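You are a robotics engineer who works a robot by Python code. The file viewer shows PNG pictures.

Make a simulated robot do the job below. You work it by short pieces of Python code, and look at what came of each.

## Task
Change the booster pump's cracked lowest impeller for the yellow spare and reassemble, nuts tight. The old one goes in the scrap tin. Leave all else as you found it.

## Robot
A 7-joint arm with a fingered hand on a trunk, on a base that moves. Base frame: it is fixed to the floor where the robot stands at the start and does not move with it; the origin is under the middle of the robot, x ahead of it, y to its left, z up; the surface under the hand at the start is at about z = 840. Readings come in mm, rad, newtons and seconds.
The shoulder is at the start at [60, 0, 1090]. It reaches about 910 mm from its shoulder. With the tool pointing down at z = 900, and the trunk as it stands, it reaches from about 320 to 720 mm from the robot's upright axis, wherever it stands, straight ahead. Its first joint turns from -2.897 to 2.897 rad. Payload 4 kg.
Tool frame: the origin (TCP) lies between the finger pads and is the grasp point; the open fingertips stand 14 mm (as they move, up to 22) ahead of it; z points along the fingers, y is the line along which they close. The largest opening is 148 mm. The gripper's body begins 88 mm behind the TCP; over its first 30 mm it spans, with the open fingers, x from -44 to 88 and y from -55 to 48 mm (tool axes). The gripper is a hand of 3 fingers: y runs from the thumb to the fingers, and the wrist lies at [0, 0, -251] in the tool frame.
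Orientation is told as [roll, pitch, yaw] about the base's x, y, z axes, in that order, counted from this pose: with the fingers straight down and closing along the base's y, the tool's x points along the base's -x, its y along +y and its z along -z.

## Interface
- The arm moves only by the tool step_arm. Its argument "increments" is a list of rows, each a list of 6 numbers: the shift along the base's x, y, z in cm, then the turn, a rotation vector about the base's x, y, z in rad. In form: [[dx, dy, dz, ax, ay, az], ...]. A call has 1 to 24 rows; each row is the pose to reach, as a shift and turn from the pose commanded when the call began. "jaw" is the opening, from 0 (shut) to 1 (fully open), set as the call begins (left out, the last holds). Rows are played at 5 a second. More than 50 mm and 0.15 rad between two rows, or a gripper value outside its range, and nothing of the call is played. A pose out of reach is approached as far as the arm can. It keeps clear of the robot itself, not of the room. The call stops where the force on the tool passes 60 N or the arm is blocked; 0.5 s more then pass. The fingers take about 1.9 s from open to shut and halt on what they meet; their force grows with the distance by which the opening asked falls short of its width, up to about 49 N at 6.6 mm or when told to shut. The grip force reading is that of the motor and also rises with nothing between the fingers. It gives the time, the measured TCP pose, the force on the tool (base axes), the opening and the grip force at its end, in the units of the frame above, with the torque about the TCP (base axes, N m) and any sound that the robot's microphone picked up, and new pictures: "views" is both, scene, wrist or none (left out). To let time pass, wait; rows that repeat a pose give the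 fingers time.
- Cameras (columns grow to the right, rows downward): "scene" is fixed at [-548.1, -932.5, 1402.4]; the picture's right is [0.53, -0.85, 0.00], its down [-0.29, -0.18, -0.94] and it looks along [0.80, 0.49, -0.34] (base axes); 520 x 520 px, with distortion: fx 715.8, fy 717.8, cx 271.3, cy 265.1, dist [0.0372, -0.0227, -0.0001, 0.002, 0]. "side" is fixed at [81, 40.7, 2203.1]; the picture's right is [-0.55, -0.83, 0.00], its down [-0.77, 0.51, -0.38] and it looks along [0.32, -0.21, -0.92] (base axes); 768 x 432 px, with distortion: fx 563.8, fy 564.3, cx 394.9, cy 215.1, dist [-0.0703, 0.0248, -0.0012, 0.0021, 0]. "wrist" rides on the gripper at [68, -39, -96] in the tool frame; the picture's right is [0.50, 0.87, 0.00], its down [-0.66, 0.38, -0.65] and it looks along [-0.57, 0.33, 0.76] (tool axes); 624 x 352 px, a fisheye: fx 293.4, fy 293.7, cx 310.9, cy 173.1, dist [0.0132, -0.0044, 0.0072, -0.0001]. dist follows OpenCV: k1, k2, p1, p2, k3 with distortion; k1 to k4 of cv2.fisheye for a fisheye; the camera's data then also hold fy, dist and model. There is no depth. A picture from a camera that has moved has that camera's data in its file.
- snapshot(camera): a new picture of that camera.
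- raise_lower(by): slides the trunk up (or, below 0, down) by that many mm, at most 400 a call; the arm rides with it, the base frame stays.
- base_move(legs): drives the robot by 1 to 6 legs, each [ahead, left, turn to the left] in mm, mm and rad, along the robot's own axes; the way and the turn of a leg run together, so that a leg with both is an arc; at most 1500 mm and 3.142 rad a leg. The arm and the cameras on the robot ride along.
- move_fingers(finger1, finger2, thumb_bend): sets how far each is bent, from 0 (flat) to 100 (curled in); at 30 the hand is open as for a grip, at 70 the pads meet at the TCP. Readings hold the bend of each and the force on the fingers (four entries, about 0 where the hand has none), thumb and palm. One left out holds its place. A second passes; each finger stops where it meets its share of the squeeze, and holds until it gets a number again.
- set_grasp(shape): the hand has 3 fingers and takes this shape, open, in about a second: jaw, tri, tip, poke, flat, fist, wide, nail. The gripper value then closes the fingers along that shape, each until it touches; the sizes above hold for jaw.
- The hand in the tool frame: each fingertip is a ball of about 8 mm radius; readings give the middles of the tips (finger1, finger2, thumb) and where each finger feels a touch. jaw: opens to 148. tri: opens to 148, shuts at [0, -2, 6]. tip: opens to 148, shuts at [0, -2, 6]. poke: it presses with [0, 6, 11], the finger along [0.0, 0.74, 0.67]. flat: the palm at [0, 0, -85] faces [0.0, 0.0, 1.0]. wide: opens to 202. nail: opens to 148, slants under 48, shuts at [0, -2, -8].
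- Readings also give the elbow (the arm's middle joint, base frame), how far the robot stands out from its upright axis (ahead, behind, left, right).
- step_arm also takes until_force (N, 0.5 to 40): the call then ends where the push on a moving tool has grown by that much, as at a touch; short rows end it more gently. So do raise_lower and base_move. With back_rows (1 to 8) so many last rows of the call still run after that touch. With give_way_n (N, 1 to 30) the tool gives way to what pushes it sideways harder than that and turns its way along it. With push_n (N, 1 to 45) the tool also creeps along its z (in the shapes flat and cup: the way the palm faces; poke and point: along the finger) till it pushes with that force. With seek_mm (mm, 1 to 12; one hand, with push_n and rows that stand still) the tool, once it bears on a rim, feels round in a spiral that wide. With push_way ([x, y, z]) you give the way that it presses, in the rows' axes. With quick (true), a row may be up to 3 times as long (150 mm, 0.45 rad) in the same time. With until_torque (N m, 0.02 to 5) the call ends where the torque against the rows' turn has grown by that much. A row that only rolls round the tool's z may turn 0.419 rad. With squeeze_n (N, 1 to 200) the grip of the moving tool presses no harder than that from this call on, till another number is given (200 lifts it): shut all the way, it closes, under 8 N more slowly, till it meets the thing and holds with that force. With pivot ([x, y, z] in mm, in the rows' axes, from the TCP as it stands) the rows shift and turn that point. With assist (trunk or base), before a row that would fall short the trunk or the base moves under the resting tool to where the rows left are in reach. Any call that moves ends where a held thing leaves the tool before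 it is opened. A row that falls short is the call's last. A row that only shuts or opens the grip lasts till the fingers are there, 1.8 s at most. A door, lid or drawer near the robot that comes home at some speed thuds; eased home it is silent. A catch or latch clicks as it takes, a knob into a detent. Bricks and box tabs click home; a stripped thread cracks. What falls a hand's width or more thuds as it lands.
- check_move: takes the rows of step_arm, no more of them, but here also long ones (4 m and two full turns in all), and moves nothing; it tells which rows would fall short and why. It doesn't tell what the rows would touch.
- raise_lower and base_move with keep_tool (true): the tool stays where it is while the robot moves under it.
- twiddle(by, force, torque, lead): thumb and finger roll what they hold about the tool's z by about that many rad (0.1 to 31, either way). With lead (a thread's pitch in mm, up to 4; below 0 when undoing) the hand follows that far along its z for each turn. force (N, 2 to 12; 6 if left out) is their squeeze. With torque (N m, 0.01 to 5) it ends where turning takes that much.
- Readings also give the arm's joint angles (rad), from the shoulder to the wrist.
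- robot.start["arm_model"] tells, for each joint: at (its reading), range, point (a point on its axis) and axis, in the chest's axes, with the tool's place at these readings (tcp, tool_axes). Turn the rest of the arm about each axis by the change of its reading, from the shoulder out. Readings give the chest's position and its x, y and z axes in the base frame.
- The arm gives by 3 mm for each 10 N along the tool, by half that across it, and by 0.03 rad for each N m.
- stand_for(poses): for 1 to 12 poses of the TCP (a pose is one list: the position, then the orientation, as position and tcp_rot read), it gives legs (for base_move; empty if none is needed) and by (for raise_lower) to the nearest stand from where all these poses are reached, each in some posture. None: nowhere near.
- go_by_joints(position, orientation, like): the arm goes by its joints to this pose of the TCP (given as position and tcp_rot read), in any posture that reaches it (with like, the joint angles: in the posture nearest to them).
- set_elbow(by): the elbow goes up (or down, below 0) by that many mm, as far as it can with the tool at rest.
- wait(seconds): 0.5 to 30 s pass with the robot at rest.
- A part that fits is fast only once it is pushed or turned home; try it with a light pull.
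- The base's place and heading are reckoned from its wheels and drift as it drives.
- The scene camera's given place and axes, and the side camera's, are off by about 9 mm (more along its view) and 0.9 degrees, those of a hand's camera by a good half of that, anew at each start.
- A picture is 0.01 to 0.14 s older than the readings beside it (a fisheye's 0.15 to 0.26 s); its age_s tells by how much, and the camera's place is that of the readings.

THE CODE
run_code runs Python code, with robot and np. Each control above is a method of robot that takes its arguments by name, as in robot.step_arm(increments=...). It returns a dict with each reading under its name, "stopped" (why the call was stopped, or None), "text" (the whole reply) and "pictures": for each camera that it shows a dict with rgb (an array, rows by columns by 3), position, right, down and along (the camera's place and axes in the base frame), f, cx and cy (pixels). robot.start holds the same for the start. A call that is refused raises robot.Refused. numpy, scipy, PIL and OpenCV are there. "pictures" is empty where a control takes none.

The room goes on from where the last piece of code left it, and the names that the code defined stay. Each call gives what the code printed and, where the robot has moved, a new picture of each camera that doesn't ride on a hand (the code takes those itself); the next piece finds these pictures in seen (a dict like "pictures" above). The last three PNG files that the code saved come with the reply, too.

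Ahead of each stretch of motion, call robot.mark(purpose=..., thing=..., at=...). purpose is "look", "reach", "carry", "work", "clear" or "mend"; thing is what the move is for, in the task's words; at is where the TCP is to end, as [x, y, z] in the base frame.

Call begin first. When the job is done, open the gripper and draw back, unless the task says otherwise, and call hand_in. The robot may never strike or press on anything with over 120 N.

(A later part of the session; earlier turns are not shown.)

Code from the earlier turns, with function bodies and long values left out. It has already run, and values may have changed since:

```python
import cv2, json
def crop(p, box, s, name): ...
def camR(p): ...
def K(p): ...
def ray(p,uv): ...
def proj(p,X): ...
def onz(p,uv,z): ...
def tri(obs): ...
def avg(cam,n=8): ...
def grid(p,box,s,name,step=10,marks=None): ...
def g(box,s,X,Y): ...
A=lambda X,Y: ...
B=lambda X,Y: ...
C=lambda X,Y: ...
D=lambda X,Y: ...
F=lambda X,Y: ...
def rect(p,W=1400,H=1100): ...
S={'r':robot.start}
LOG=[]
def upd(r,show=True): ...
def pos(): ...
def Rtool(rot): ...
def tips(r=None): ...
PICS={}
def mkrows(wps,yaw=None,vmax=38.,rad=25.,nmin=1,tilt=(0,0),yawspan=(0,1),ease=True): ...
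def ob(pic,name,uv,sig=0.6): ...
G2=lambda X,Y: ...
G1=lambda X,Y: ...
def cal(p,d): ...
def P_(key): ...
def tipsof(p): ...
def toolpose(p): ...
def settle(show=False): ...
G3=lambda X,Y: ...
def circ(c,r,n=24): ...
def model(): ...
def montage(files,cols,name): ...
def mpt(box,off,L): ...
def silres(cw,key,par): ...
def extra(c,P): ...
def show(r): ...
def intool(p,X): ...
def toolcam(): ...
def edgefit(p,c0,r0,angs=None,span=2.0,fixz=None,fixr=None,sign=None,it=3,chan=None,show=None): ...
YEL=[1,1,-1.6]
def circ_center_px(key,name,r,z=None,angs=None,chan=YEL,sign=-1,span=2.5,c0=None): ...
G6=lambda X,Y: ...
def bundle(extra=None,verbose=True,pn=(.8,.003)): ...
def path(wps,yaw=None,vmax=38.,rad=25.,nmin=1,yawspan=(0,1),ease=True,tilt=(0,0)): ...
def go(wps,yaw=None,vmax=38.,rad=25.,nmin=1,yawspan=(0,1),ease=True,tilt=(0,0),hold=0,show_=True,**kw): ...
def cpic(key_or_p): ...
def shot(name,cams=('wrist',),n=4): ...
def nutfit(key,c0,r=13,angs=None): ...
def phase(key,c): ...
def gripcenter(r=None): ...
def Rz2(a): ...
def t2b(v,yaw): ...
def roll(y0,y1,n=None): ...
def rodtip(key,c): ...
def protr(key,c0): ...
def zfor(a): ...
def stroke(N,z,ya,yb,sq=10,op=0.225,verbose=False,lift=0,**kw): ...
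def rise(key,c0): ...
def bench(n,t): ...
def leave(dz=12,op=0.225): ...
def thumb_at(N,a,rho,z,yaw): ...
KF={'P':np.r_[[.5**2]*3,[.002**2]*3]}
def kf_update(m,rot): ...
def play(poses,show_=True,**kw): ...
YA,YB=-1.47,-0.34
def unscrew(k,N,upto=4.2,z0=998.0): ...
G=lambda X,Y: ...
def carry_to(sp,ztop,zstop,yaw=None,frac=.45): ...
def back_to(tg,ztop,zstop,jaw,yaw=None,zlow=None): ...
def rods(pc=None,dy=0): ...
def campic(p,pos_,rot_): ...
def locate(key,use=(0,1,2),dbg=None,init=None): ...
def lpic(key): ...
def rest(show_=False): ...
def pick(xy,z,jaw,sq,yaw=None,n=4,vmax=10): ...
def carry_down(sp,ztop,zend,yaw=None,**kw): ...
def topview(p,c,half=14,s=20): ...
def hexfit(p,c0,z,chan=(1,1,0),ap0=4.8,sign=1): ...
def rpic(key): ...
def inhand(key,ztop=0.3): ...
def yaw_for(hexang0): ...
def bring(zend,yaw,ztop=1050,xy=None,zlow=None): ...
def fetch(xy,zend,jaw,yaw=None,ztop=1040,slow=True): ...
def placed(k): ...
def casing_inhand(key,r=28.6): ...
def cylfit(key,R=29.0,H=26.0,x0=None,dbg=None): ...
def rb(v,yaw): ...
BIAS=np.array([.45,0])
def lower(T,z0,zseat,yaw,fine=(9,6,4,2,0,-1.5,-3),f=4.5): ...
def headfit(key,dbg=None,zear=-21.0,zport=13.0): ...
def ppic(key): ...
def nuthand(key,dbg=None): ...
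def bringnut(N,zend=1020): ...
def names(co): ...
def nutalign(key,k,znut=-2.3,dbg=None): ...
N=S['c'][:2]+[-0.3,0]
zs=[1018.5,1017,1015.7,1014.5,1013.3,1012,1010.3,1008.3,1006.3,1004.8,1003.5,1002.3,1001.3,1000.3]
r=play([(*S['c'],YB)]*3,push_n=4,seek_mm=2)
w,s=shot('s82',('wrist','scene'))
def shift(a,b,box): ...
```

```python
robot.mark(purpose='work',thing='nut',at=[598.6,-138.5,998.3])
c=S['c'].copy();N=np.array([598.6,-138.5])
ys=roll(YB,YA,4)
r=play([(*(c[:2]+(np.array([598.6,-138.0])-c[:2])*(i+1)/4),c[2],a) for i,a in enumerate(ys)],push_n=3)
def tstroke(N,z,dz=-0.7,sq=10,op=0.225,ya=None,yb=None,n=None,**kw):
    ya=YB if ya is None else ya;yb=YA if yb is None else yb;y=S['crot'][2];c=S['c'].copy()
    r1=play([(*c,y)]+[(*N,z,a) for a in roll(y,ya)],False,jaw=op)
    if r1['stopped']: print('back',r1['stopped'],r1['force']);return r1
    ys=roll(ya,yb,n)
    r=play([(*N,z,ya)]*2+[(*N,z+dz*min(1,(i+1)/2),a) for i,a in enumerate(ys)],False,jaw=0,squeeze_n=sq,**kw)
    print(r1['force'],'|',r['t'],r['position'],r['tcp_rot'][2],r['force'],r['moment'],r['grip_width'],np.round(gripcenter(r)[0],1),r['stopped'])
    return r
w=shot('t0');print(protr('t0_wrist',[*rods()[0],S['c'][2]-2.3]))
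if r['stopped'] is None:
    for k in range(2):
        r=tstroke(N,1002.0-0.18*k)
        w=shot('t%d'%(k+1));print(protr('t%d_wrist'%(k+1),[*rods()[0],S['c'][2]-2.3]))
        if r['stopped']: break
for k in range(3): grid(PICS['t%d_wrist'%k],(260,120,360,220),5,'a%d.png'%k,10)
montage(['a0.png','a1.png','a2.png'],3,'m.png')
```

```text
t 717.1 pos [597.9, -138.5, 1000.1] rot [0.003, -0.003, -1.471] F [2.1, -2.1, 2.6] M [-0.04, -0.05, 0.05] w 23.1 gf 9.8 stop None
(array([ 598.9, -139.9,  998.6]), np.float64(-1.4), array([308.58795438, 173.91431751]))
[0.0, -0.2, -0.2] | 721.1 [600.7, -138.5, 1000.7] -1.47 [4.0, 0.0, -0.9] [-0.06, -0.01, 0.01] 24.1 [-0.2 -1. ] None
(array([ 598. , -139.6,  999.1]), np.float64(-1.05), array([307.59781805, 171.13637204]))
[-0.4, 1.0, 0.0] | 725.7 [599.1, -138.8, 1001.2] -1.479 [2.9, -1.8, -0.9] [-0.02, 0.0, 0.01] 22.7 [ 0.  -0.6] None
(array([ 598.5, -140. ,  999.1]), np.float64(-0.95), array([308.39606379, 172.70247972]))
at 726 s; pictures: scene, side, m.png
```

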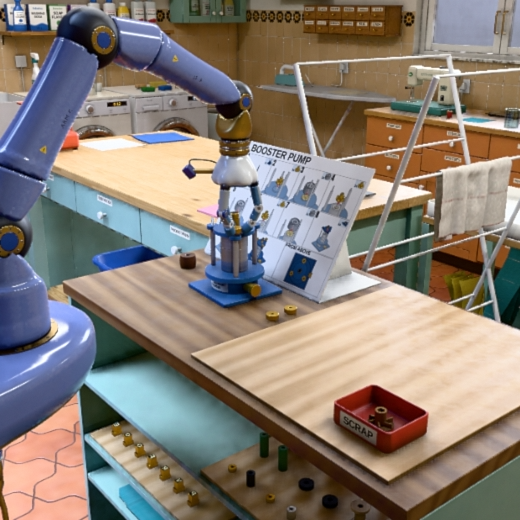

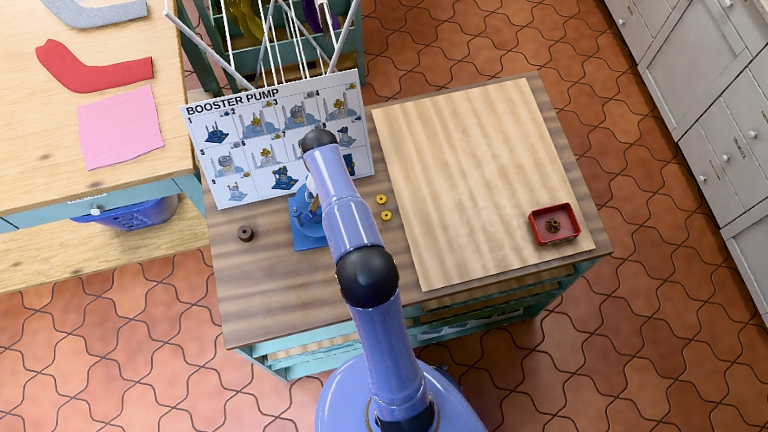

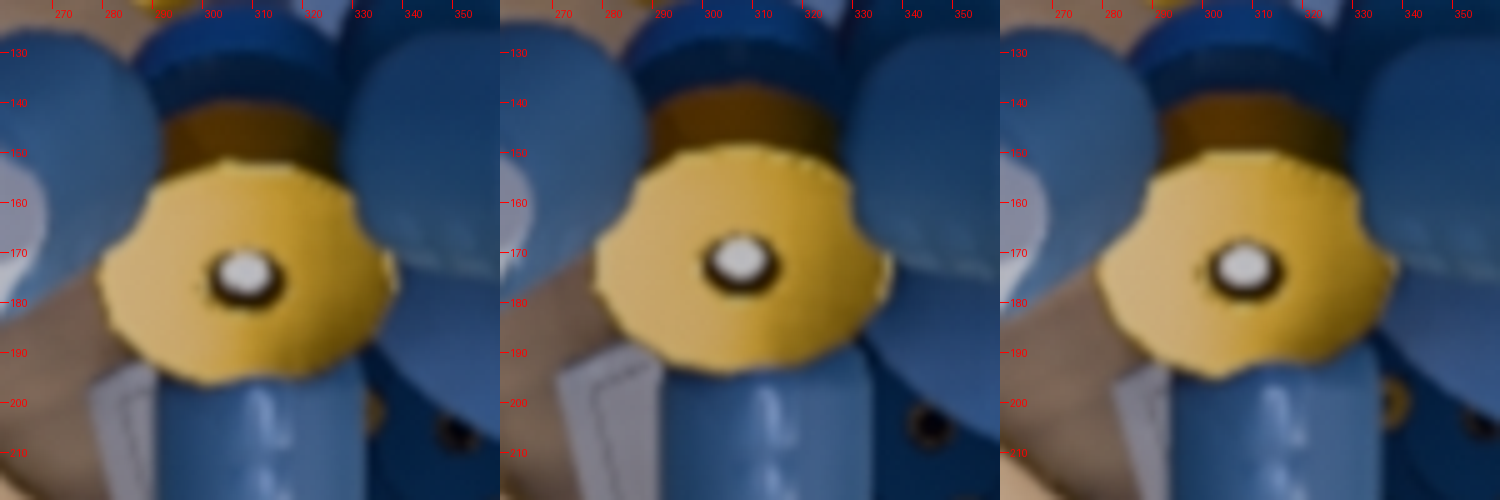

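```python
N=np.array([599.1,-138.8]);z=1001.4
for k in range(13):
    r=tstroke(N,z,dz=-0.2);z-=0.18
    if r['stopped'] or abs(r['moment'][2])>0.12: break
    N=N+np.clip(0.06*np.array(r['force'][:2]),-.2,.2)
w=shot('t3');print(N,z,protr('t3_wrist',[*rods()[0],S['c'][2]-2.3]))
grid(w,(240,100,380,230),6,'w.png',10)
```

```text
[0.3, 0.3, 0.1] | 730.1 [599.0, -138.8, 1001.2] -1.468 [2.9, -0.2, 0.0] [0.01, -0.04, 0.01] 23.5 [-0.8 -1. ] None
[0.7, -0.4, -0.7] | 734.1 [599.7, -139.5, 1001.6] -1.471 [1.7, -1.3, -0.4] [-0.04, -0.01, 0.03] 20.6 [-0.3 -1.3] None
[-0.2, 0.0, -0.5] | 738.3 [601.6, -138.7, 1000.2] -1.481 [1.3, -3.8, -0.6] [-0.02, 0.01, 0.02] 22.2 [-0.6 -1.3] None
[0.0, 1.3, 0.9] | 742.3 [599.1, -140.3, 1000.6] -1.473 [-0.1, -1.2, 1.0] [-0.01, 0.01, 0.05] 20.6 [1.1 0.2] None
[-0.7, 0.4, -0.7] | 746.7 [598.9, -139.8, 999.6] -1.468 [0.0, -1.6, -0.5] [0.01, -0.01, 0.05] 21.8 [0.4 0.2] None
[0.1, -0.1, 0.2] | 750.6 [598.0, -139.0, 1001.0] -1.471 [-1.9, -1.5, 0.0] [-0.01, 0.02, 0.06] 20.1 [ 0.4 -0. ] None
[-0.9, -0.1, 0.1] | 755.0 [598.4, -139.4, 1000.1] -1.476 [-1.0, -1.9, -0.3] [-0.03, -0.02, 0.0] 20.3 [ 0.7 -0.3] None
[0.1, 0.2, -0.3] | 759.0 [599.6, -138.5, 999.5] -1.475 [1.1, -1.4, -1.4] [0.01, 0.0, 0.02] 21.7 [-0.  -0.4] None
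[0.0, -0.4, 0.0] | 763.0 [598.3, -139.1, 999.4] -1.479 [0.7, 3.8, -0.2] [0.04, -0.01, -0.01] 23.5 [-0.1 -0.9] None
[0.2, -0.2, 0.5] | 767.3 [599.0, -138.7, 1000.2] -1.476 [0.8, -2.3, 0.5] [0.01, -0.02, 0.0] 23.1 [-0.4  0. ] None
[-0.6, 0.2, 0.9] | 771.3 [599.9, -139.4, 1000.1] -1.479 [-0.1, -2.5, -0.5] [-0.01, 0.0, 0.04] 22.5 [ 0.5 -0.7] None
[0.3, 0.0, 0.2] | 775.3 [598.1, -139.4, 999.4] -1.468 [0.9, -0.6, -0.2] [-0.01, 0.0, 0.02] 21.7 [-0.6 -1.3] None
[0.2, -0.3, 0.0] | 779.6 [598.2, -139.6, 999.1] -1.473 [-0.9, -0.9, 0.5] [0.04, 0.0, 0.03] 21.2 [0.6 0.8] None
[ 599.424 -139.724] 999.0600000000006 (array([ 599.5, -139.7,  997.2]), np.float64(0.95), array([310.66686685, 173.99356555]))
at 780 s; pictures: scene, side, w.png
```

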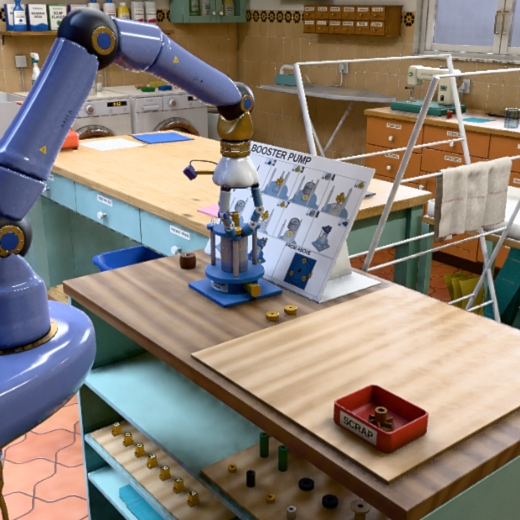

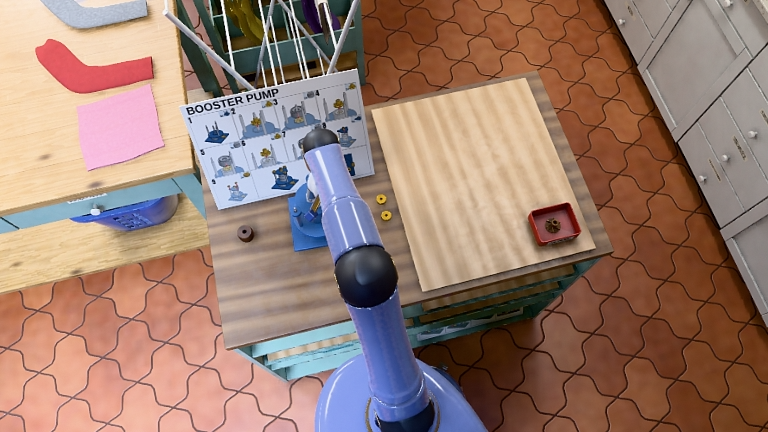

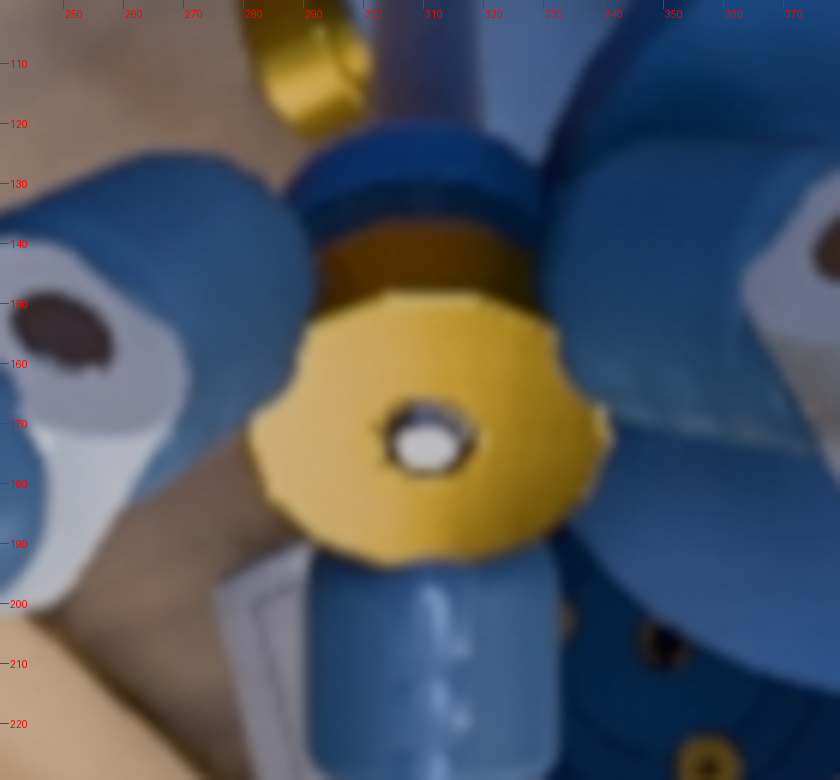

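```python
N=np.array([599.3,-139.5]);z=999.2
for k in range(10):
    r=tstroke(N,z,dz=-0.2,until_torque=0.13);z=max(998.4,z-0.17)
    if r['stopped'] or abs(r['moment'][2])>0.11: break
    N=N+np.clip(0.05*np.array(r['force'][:2]),-.15,.15)
show(r)
w=shot('t4');print(k,N,z,S['c'],S['crot'],protr('t4_wrist',[*rods()[0],S['c'][2]-2.3]))
grid(w,(240,100,380,230),6,'w.png',10)
```

```text
[-0.7, 0.6, -0.3] | 783.6 [598.0, -137.7, 999.3] -1.475 [-1.2, 1.0, -0.3] [0.02, 0.01, 0.03] 19.9 [0.1 0.2] None
[0.6, 0.6, 0.6] | 788.0 [599.0, -139.9, 999.3] -1.477 [-2.0, -3.3, 0.4] [-0.05, 0.0, 0.01] 19.0 [ 1.  -0.1] None
[-0.5, 0.5, 1.1] | 792.4 [597.9, -139.7, 998.1] -1.479 [-1.5, -1.8, 0.8] [0.01, 0.05, 0.03] 19.3 [0.2 0.3] None
[0.8, 0.0, 0.7] | 796.3 [597.5, -139.9, 998.0] -1.473 [-3.3, -0.2, -0.4] [-0.03, 0.04, 0.04] 21.0 [ 1.3 -0.1] None
[-0.5, 0.7, -0.1] | 800.7 [598.8, -138.6, 997.8] -1.477 [0.7, -1.2, -1.4] [0.0, 0.02, 0.03] 19.6 [-0.3 -0.2] None
[-0.8, 0.2, 0.6] | 804.9 [599.0, -139.2, 997.4] -1.471 [-0.8, 1.9, 0.9] [0.02, 0.05, 0.05] 20.8 [ 0.5 -0.6] None
[-1.0, 0.2, -0.3] | 809.1 [598.2, -138.9, 998.9] -1.47 [-0.2, -0.9, -0.3] [0.01, 0.01, 0.03] 18.8 [-0.1  0.7] None
[0.0, -0.4, 2.4] | 813.1 [599.9, -139.2, 997.4] -1.471 [0.6, 0.8, 0.1] [0.01, -0.01, 0.12] 22.0 [ 0.7 -1.1] None
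{'fingertips': [[16.3, 7.2, 5.0], [-12.8, 10.2, 5.6], [-0.9, -18.7, 5.6]], 'bend': [65.0, 66.0, 64.0], 'finger forces': [9.3, 9.1, 0.0, 0.0, 9.5, 0.0]}
['touch: [[12.1, 4.8, 7.5], [-10.4, 6.0, 4.9], [1.2, -13.0, 6.2]]', "joints allow a turn about the tool's z of: [4.014, -3.316]"]
7 [ 598.9  -139.71] 998.4 [ 598.93474528 -139.69227991  998.16563009] [ 8.60379384e-05  0.00000000e+00 -1.47002868e+00] (array([ 598.5, -139.3,  996.2]), np.float64(2.3), array([309.9530045 , 174.67026832]))
at 813 s; pictures: scene, side, w.png
```

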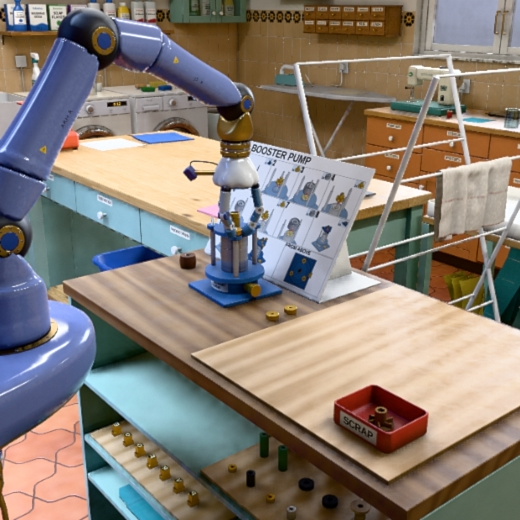

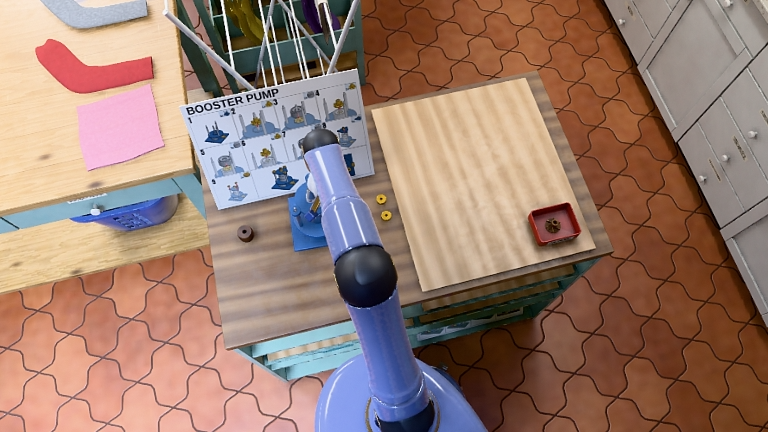

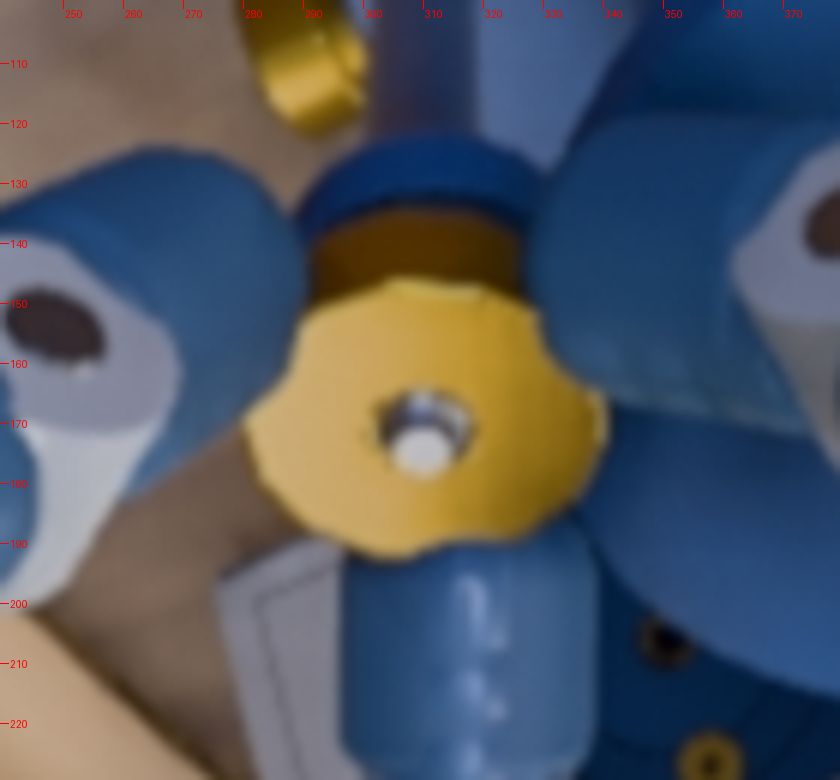

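```python
NFc=N.copy()
def getnut(xy,y,key):
    robot.mark(purpose='reach',thing='nut',at=[*xy,856])
    r=fetch(xy,876,0.235,y,ztop=1042)
    if r['stopped']: return r
    rest();w=shot(key+'a');w['m']=(0.6*w['c']+w['tcp']+np.array(S['r']['position']))/2.6
    p=rpic(key+'a_wrist');c,rr,e,U=edgefit(p,[*xy,853.5],12.6,fixz=853.5,span=3,chan=YEL,sign=-1);print(np.round(c,2),rr,e,w['m'],S['c'])
    if np.linalg.norm(c[:2]-xy)>4 or e>.3: print('check');return None
    r=go([[*c[:2],855.8]],yaw=y,vmax=7,nmin=5,until_force=5)
    if r['stopped'] is None:
        r=play([(*c[:2],855.8,y)]*4,jaw=0,squeeze_n=10);print(r['finger forces'],gripcenter(r))
    shot(key+'b');print(nuthand(key+'b_wrist','w.png'));return r
r=getnut(np.array([552.5,-256.2]),-1.35,'n2')
s=shot('s83',('scene',));grid(s,(195,185,315,345),5,'a.png',10)
```

```text
t 817.0 pos [552.4, -255.6, 876.9] rot [-0.003, 0.003, -1.356] F [0.1, 0.3, 0.1] M [-0.02, 0.01, 0.0] w 35.0 gf 0.0 stop None
[ 553.47 -255.93  853.5 ] 12.673755616350467 0.11167850601870644 [ 552.58155711 -256.03286018  876.47518803] [ 552.49667268 -256.16007214  876.06048735]
t 818.8 pos [553.3, -255.5, 855.0] rot [-0.003, 0.003, -1.356] F [0.4, -0.4, -0.4] M [0.01, 0.0, 0.01] w 35.0 gf 0.1 stop None
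t 820.2 pos [553.3, -255.5, 854.7] rot [-0.003, 0.001, -1.356] F [0.2, 0.2, 0.8] M [0.01, -0.03, 0.04] w 21.1 gf 8.6 stop None
[7.1, 7.4, 0.0, 0.0, 7.6, 0.0] (array([-0.73311517,  0.65268397]), np.float64(17.752714859009856))
(array([ 2.06,  0.83, -3.2 ]), 0.12, array([2.03, 0.92]), np.float64(3.27))
at 820 s; pictures: scene, side, w.png, a.png
```

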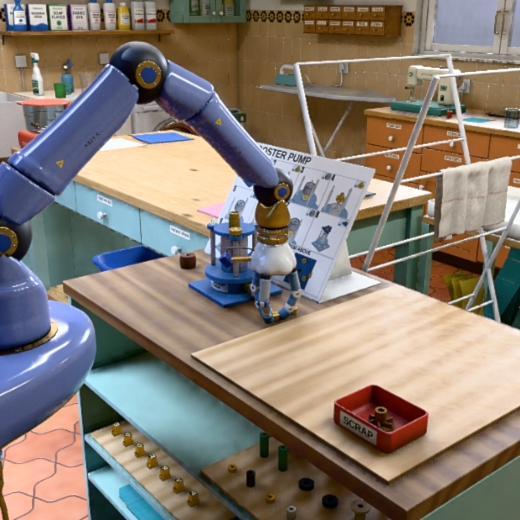

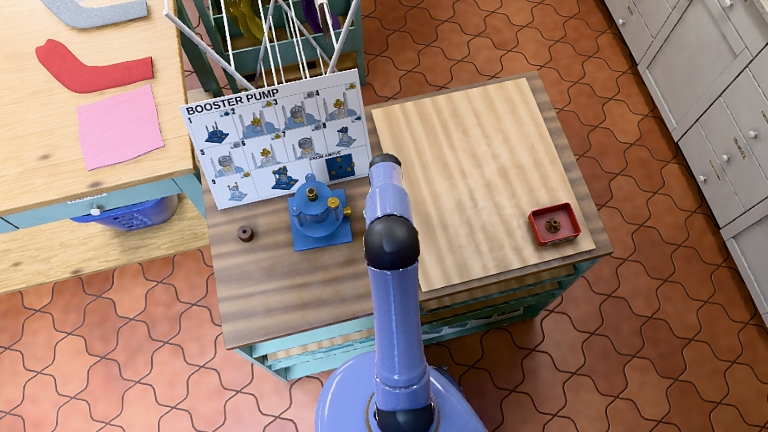

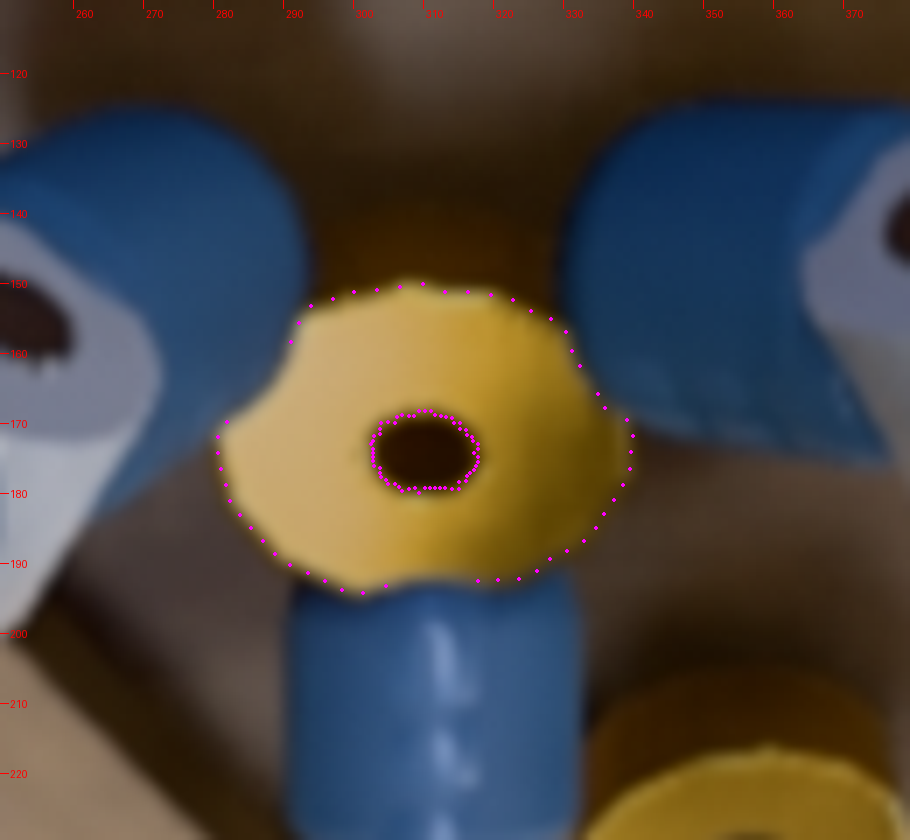

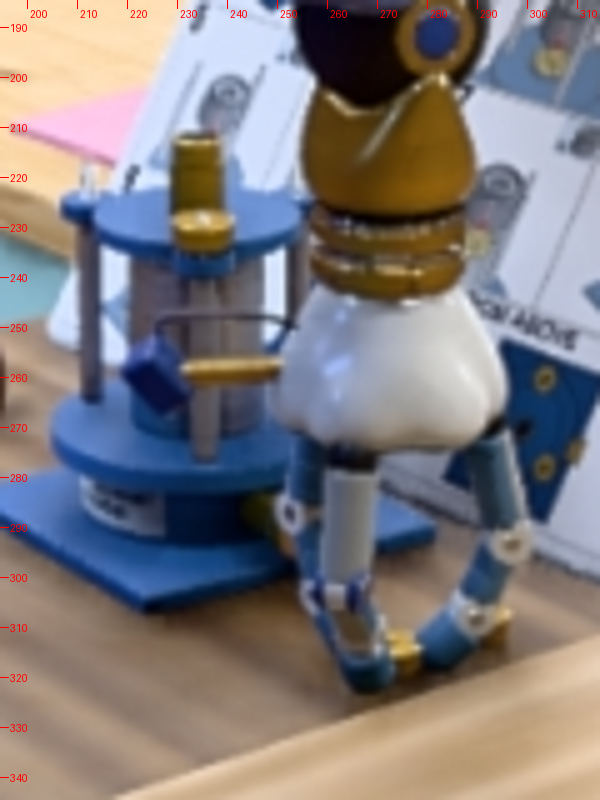

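```python
def bringnut(N,zend=1020,far=130):
    c=S['c'].copy();d=c[:2]-N;L=np.linalg.norm(d)
    q=path([[*c[:2],c[2]+100],[*(N+d*min(.8,far/L)),1048],[*N,1048],[*N,zend+5]],yaw=YB,rad=[40,40,14],yawspan=(.12,.75),vmax=30)
    return play(q+[(*N,zend+2.5,YB),(*N,zend+1,YB),(*N,zend,YB)])
N=rods()[1]-rb([0.9,0.3],YB)-BIAS+[0.2,-0.3];print(N)
robot.mark(purpose='carry',thing='nut',at=[*N,1002])
r=bringnut(N,1019)
rest(True)
w,s=shot('s84',('wrist','scene'))
nutalign('s84_wrist',1,znut=-1.6,dbg='w.png')
grid(s,(195,185,285,305),6,'a.png',10)
```

```text
[632.43223441 -56.00174533]
t 823.9 pos [632.4, -55.5, 1019.7] rot [0.007, 0.0, -0.341] F [-0.3, -1.2, 0.0] M [0.04, -0.04, 0.01] w 21.4 gf 9.7 stop None
t 824.4 pos [632.5, -55.6, 1019.8] rot [0.007, 0.0, -0.341] F [0.0, 0.5, -0.9] M [-0.02, -0.01, 0.01] w 21.4 gf 9.9 stop None
hand [ 632.44  -55.8  1019.85] ear [631.89 -56.35] 0.16 hole [631.18 -55.81] rod [633.63 -55.72]
nut in hand [1.38 0.28] r 12.49 tips [0.65 0.86] nut at [633.83 -56.  ]
at 824 s; pictures: scene, side, w.png, a.png
```

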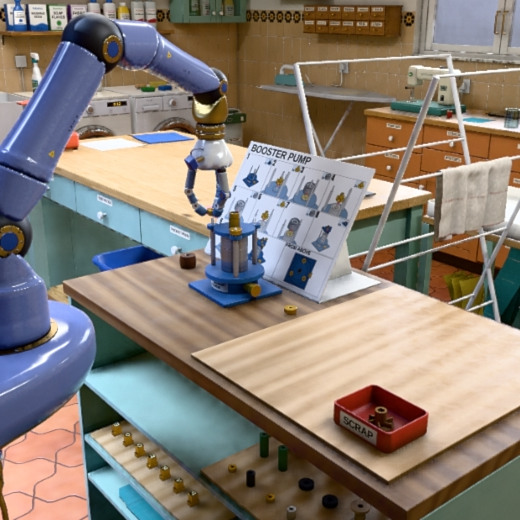

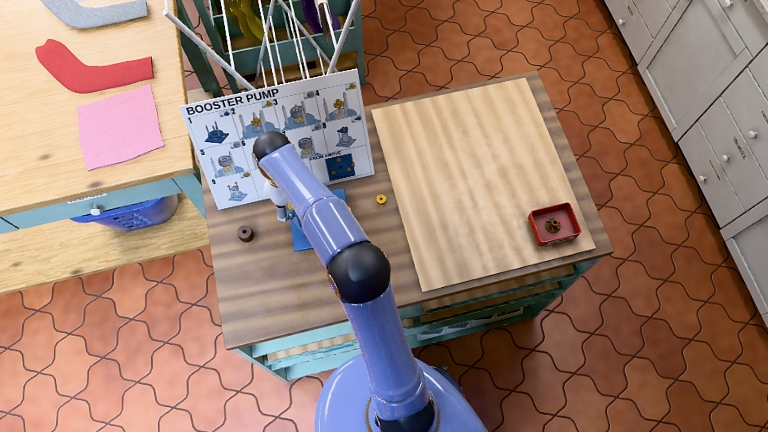

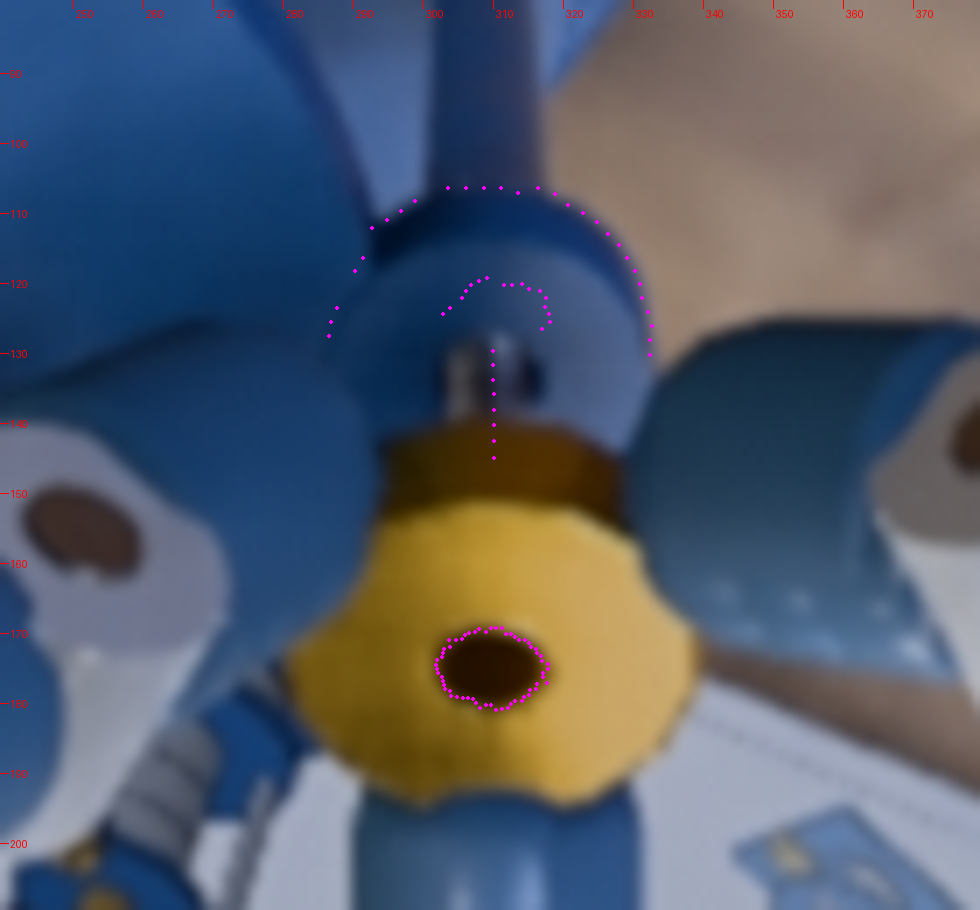

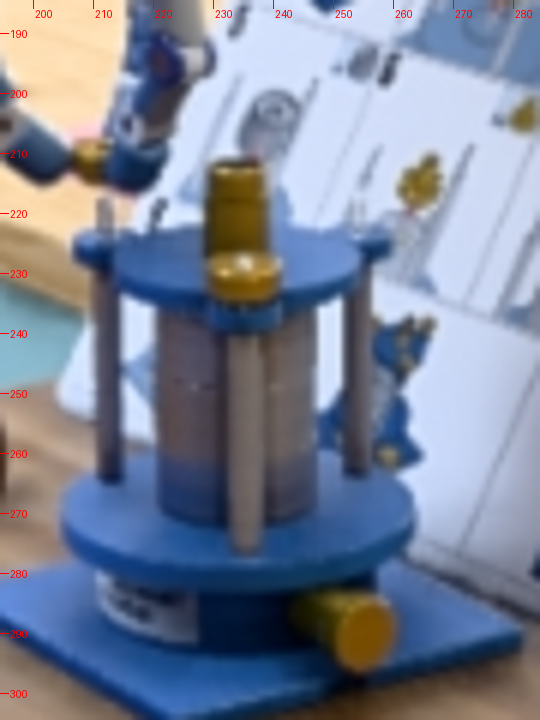

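```python
def earfit(key,uv,dbg=None,m=None):
    P=PICS[key];p=rpic(key);y=(P['crot'][2]+P['rot'][2])/2;a0=np.degrees(y)+210
    X=onz(p,np.array([uv],float),982)[0]
    ear=edgefit(p,X,12.0,fixz=982,fixr=12.0,span=1.0,angs=a0+np.arange(-90,91,6))
    hole=edgefit(p,X,3.8,fixz=982,fixr=3.8,span=.9,angs=a0+np.arange(-100,101,10),chan=[-.5,0,1],sign=1)
    if dbg: grid(P,(260,90,360,200),6,dbg,10,marks=np.vstack([ear[3],hole[3]]))
    return np.round(ear[0][:2],2),np.round(hole[0][:2],2)
for key,uv,f in (('s84_wrist',(309.5,134),'a.png'),('s21_wrist',(311,131.5),'b.png'),('s80_wrist',(309.5,127.5),'c.png')):
    P=PICS[key]
    if 'm' not in P: P['m']=(P['c']+P['tcp'])/2
    q=campic(P,[0,0,0],[0,0,0]);zn={'s84_wrist':-1.6,'s21_wrist':-1.8,'s80_wrist':-2.3}[key]
    c=edgefit(q,[0,0,zn],12.8,fixz=zn,chan=YEL,sign=-1,span=2.5);b=edgefit(q,c[0],3.0,fixz=zn,chan=[1,1,0],sign=1,span=1.2)
    print(key,np.round(P['m'],2),P['rot'],earfit(key,uv,f),'nut',np.round(P['m'][:2]+rb(b[0],YB),2),round(c[1],2))
montage(['a.png','b.png','c.png'],3,'m.png')
```

```text
s84_wrist [ 632.44  -55.8  1019.85] [ 0.00258742  0.00081304 -0.34020231] (array([635.8 , -55.58]), array([635.99, -55.73])) nut [633.83 -56.  ] 12.49
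s21_wrist [ 633.96  -55.86 1019.65] [ 7.72002056e-06 -4.35275154e-03 -3.38015735e-01] (array([635.41, -55.27]), array([635.72, -55.2 ])) nut [634.27 -55.37] 12.63
s80_wrist [ 598.49 -137.86 1020.06] [-0.00110112 -0.00190955 -0.33671681] (array([ 597.96, -138.83]), array([ 598.49, -138.27])) nut [ 599.49 -138.67] 12.49
at 824 s; pictures: m.png
```

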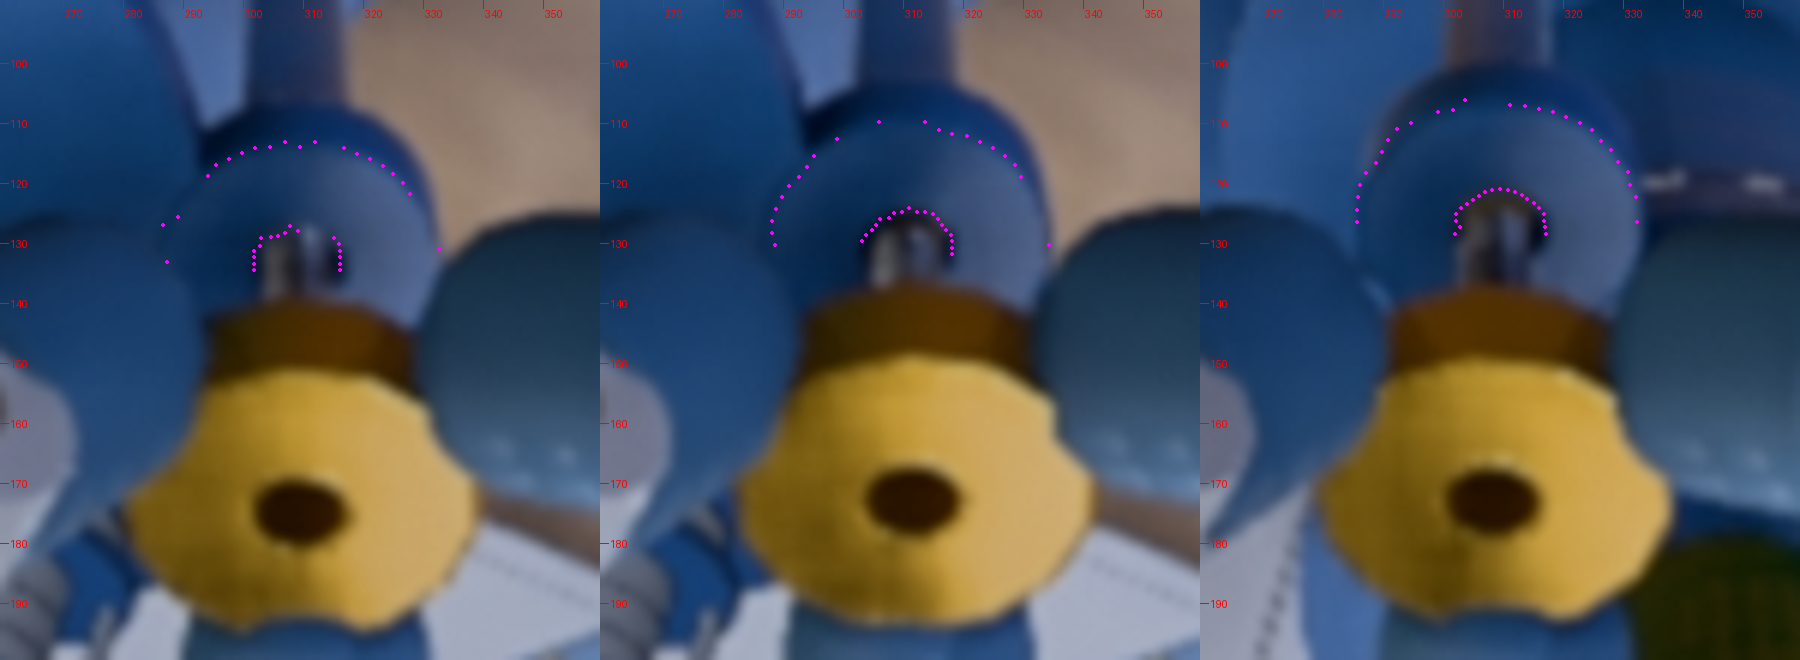

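```python
N=S['c'][:2]+[0.9,-0.2]
zs=[1017.5,1016,1014.7,1013.5,1012.3,1011,1009.3,1007.3,1005.3,1003.8,1002.5,1001.4,1000.4]
r=play([(*N,z,YB) for z in zs],until_force=6)
w=shot('s85')
print(nuthand('s85_wrist'),gripcenter(),S['c'],w['tcp'],protr('s85_wrist',[*rods()[1],S['c'][2]-1.6]))
grid(w,(240,100,380,230),6,'w.png',10)
```

```text
t 827.4 pos [632.2, -55.4, 1001.4] rot [0.007, 0.0, -0.341] F [-1.8, 1.3, 3.3] M [0.02, 0.04, 0.01] w 21.5 gf 10.2 stop None
(array([ 2.35,  1.05, -3.23]), 0.16, array([2.17, 0.71]), np.float64(3.46)) (array([-0.64884094,  0.86000736]), np.float64(17.575967150404956)) [ 633.33335712  -56.1731968  1000.4       ] [ 632.6570146   -54.91441689 1001.96587655] (array([635.7, -56. , 997.4]), np.float64(-1.75), array([309.8948875 , 172.19412087]))
at 827 s; pictures: scene, side, w.png
```

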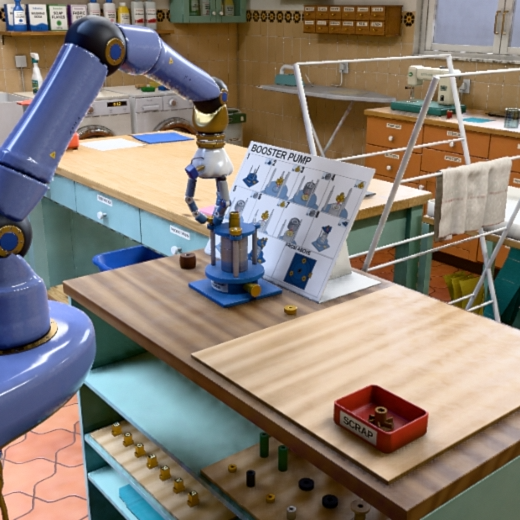

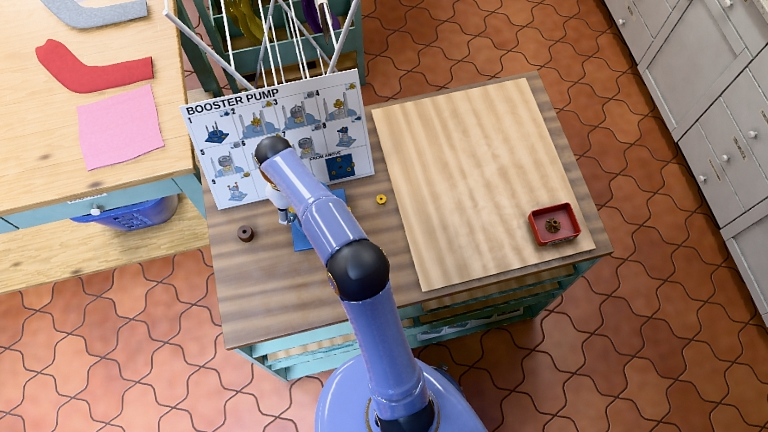

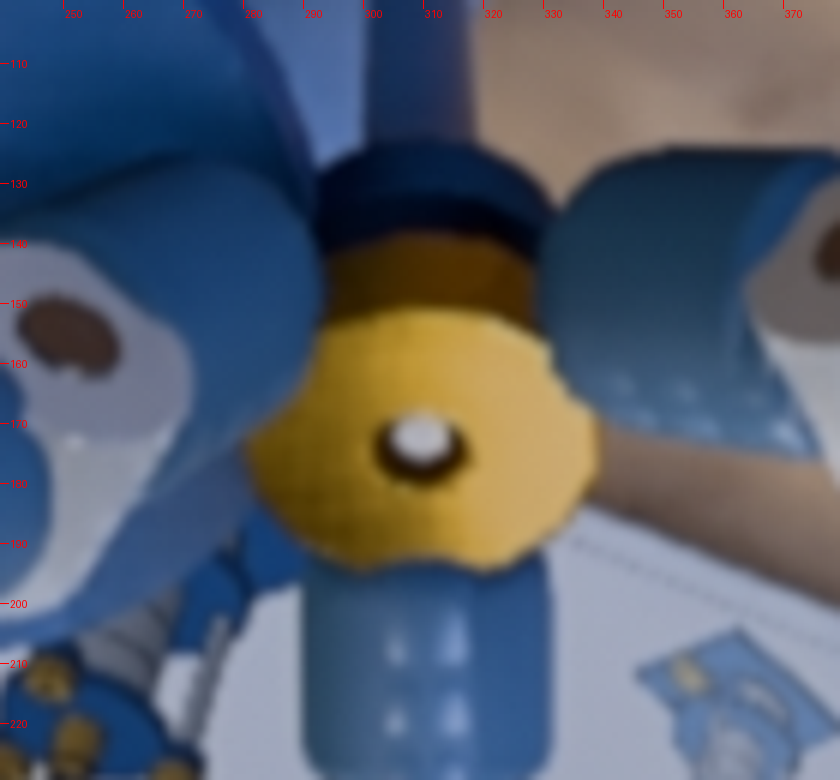

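```python
robot.mark(purpose='work',thing='nut',at=[633.7,-55.9,998.3])
def firststroke(off,corr=(0,0)):
    c=S['c'].copy();ys=roll(YB,YA,4)
    return play([(*(c[:2]+rb(off,YB)-rb(off,a)+np.array(corr)*(i+1)/4),c[2]-0.05*(i+1),a) for i,a in enumerate(ys)])
r=firststroke([1.1,0.3],[-0.3,0.2])
N=np.array([633.7,-55.9]);z=1002.0
if r['stopped'] is None:
    for k in range(2):
        r=tstroke(N,z,dz=-0.6);z-=0.18
        if r['stopped']: break
        N=N+np.clip(0.06*np.array(r['force'][:2]),-.2,.2)
w=shot('t5');print(N,protr('t5_wrist',[*rods()[1],S['c'][2]-2.3]))
grid(w,(240,100,380,230),5,'w.png',10)
```

```text
t 828.7 pos [634.0, -54.9, 1001.1] rot [-0.001, 0.001, -1.472] F [-1.5, 0.1, 3.8] M [0.0, 0.01, 0.04] w 22.3 gf 10.3 stop None
Traceback (most recent call last):
  File "code124", line 9, in <module>
    r=tstroke(N,z,dz=-0.6);z-=0.18
  File "code117", line 7, in tstroke
    r1=play([(*c,y)]+[(*N,z,a) for a in roll(y,ya)],False,jaw=op)
  File "code42", line 10, in play
    r=_play(poses,show_,**kw);st=r['stopped']
  File "code35", line 10, in play
    r=robot.step_arm(increments=rows,**kw);upd(r,show_)
Refused: row 2 steps farther than a row can; nothing moved
at 829 s; pictures: scene, side
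```

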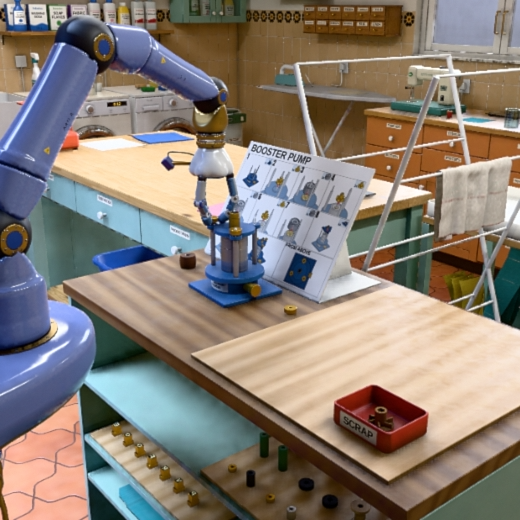

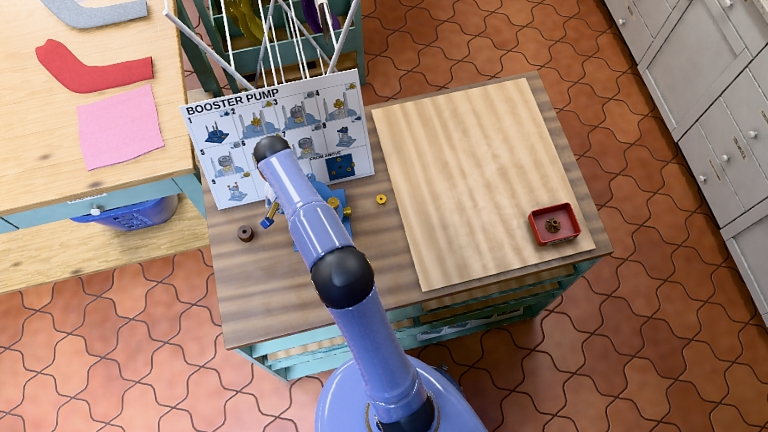

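```python
def tstroke(N,z,dz=-0.7,sq=10,op=0.225,ya=None,yb=None,n=None,**kw):
    ya=YB if ya is None else ya;yb=YA if yb is None else yb;y=S['crot'][2];c=S['c'].copy();t=np.array([*N,z]);ys=roll(y,ya)
    r1=play([(*c,y)]+[(*(c+(t-c)*(i+1)/len(ys)),a) for i,a in enumerate(ys)],False,jaw=op)
    if r1['stopped']: print('back',r1['stopped'],r1['force']);return r1
    ys=roll(ya,yb,n)
    r=play([(*N,z,ya)]*2+[(*N,z+dz*min(1,(i+1)/2),a) for i,a in enumerate(ys)],False,jaw=0,squeeze_n=sq,**kw)
    print(r1['force'],'|',r['t'],r['position'],r['tcp_rot'][2],r['force'],r['moment'],r['grip_width'],np.round(gripcenter(r)[0],1),r['stopped'])
    return r
N=np.array([633.7,-55.9]);z=1001.8
for k in range(2):
    r=tstroke(N,z,dz=-0.6);z-=0.18
    if r['stopped']: break
    N=N+np.clip(0.06*np.array(r['force'][:2]),-.2,.2)
w=shot('t5');print(N,protr('t5_wrist',[*rods()[1],S['c'][2]-2.3]))
grid(w,(240,100,380,230),5,'w.png',10)
```

```text
[0.3, 0.1, -0.1] | 832.6 [633.8, -55.2, 1001.8] -1.474 [1.5, -2.4, -0.1] [0.0, 0.01, 0.03] 22.1 [-0.2 -1. ] None
[0.2, 0.6, 0.1] | 836.6 [634.3, -56.3, 1001.1] -1.476 [-0.7, -0.3, -0.6] [0.01, 0.0, 0.07] 22.6 [-0.1 -0.1] None
[633.748 -56.062] (array([634. , -56.6, 999.4]), np.float64(-1.1), array([310.08407187, 172.09069439]))
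at 837 s; pictures: scene, side, w.png
```

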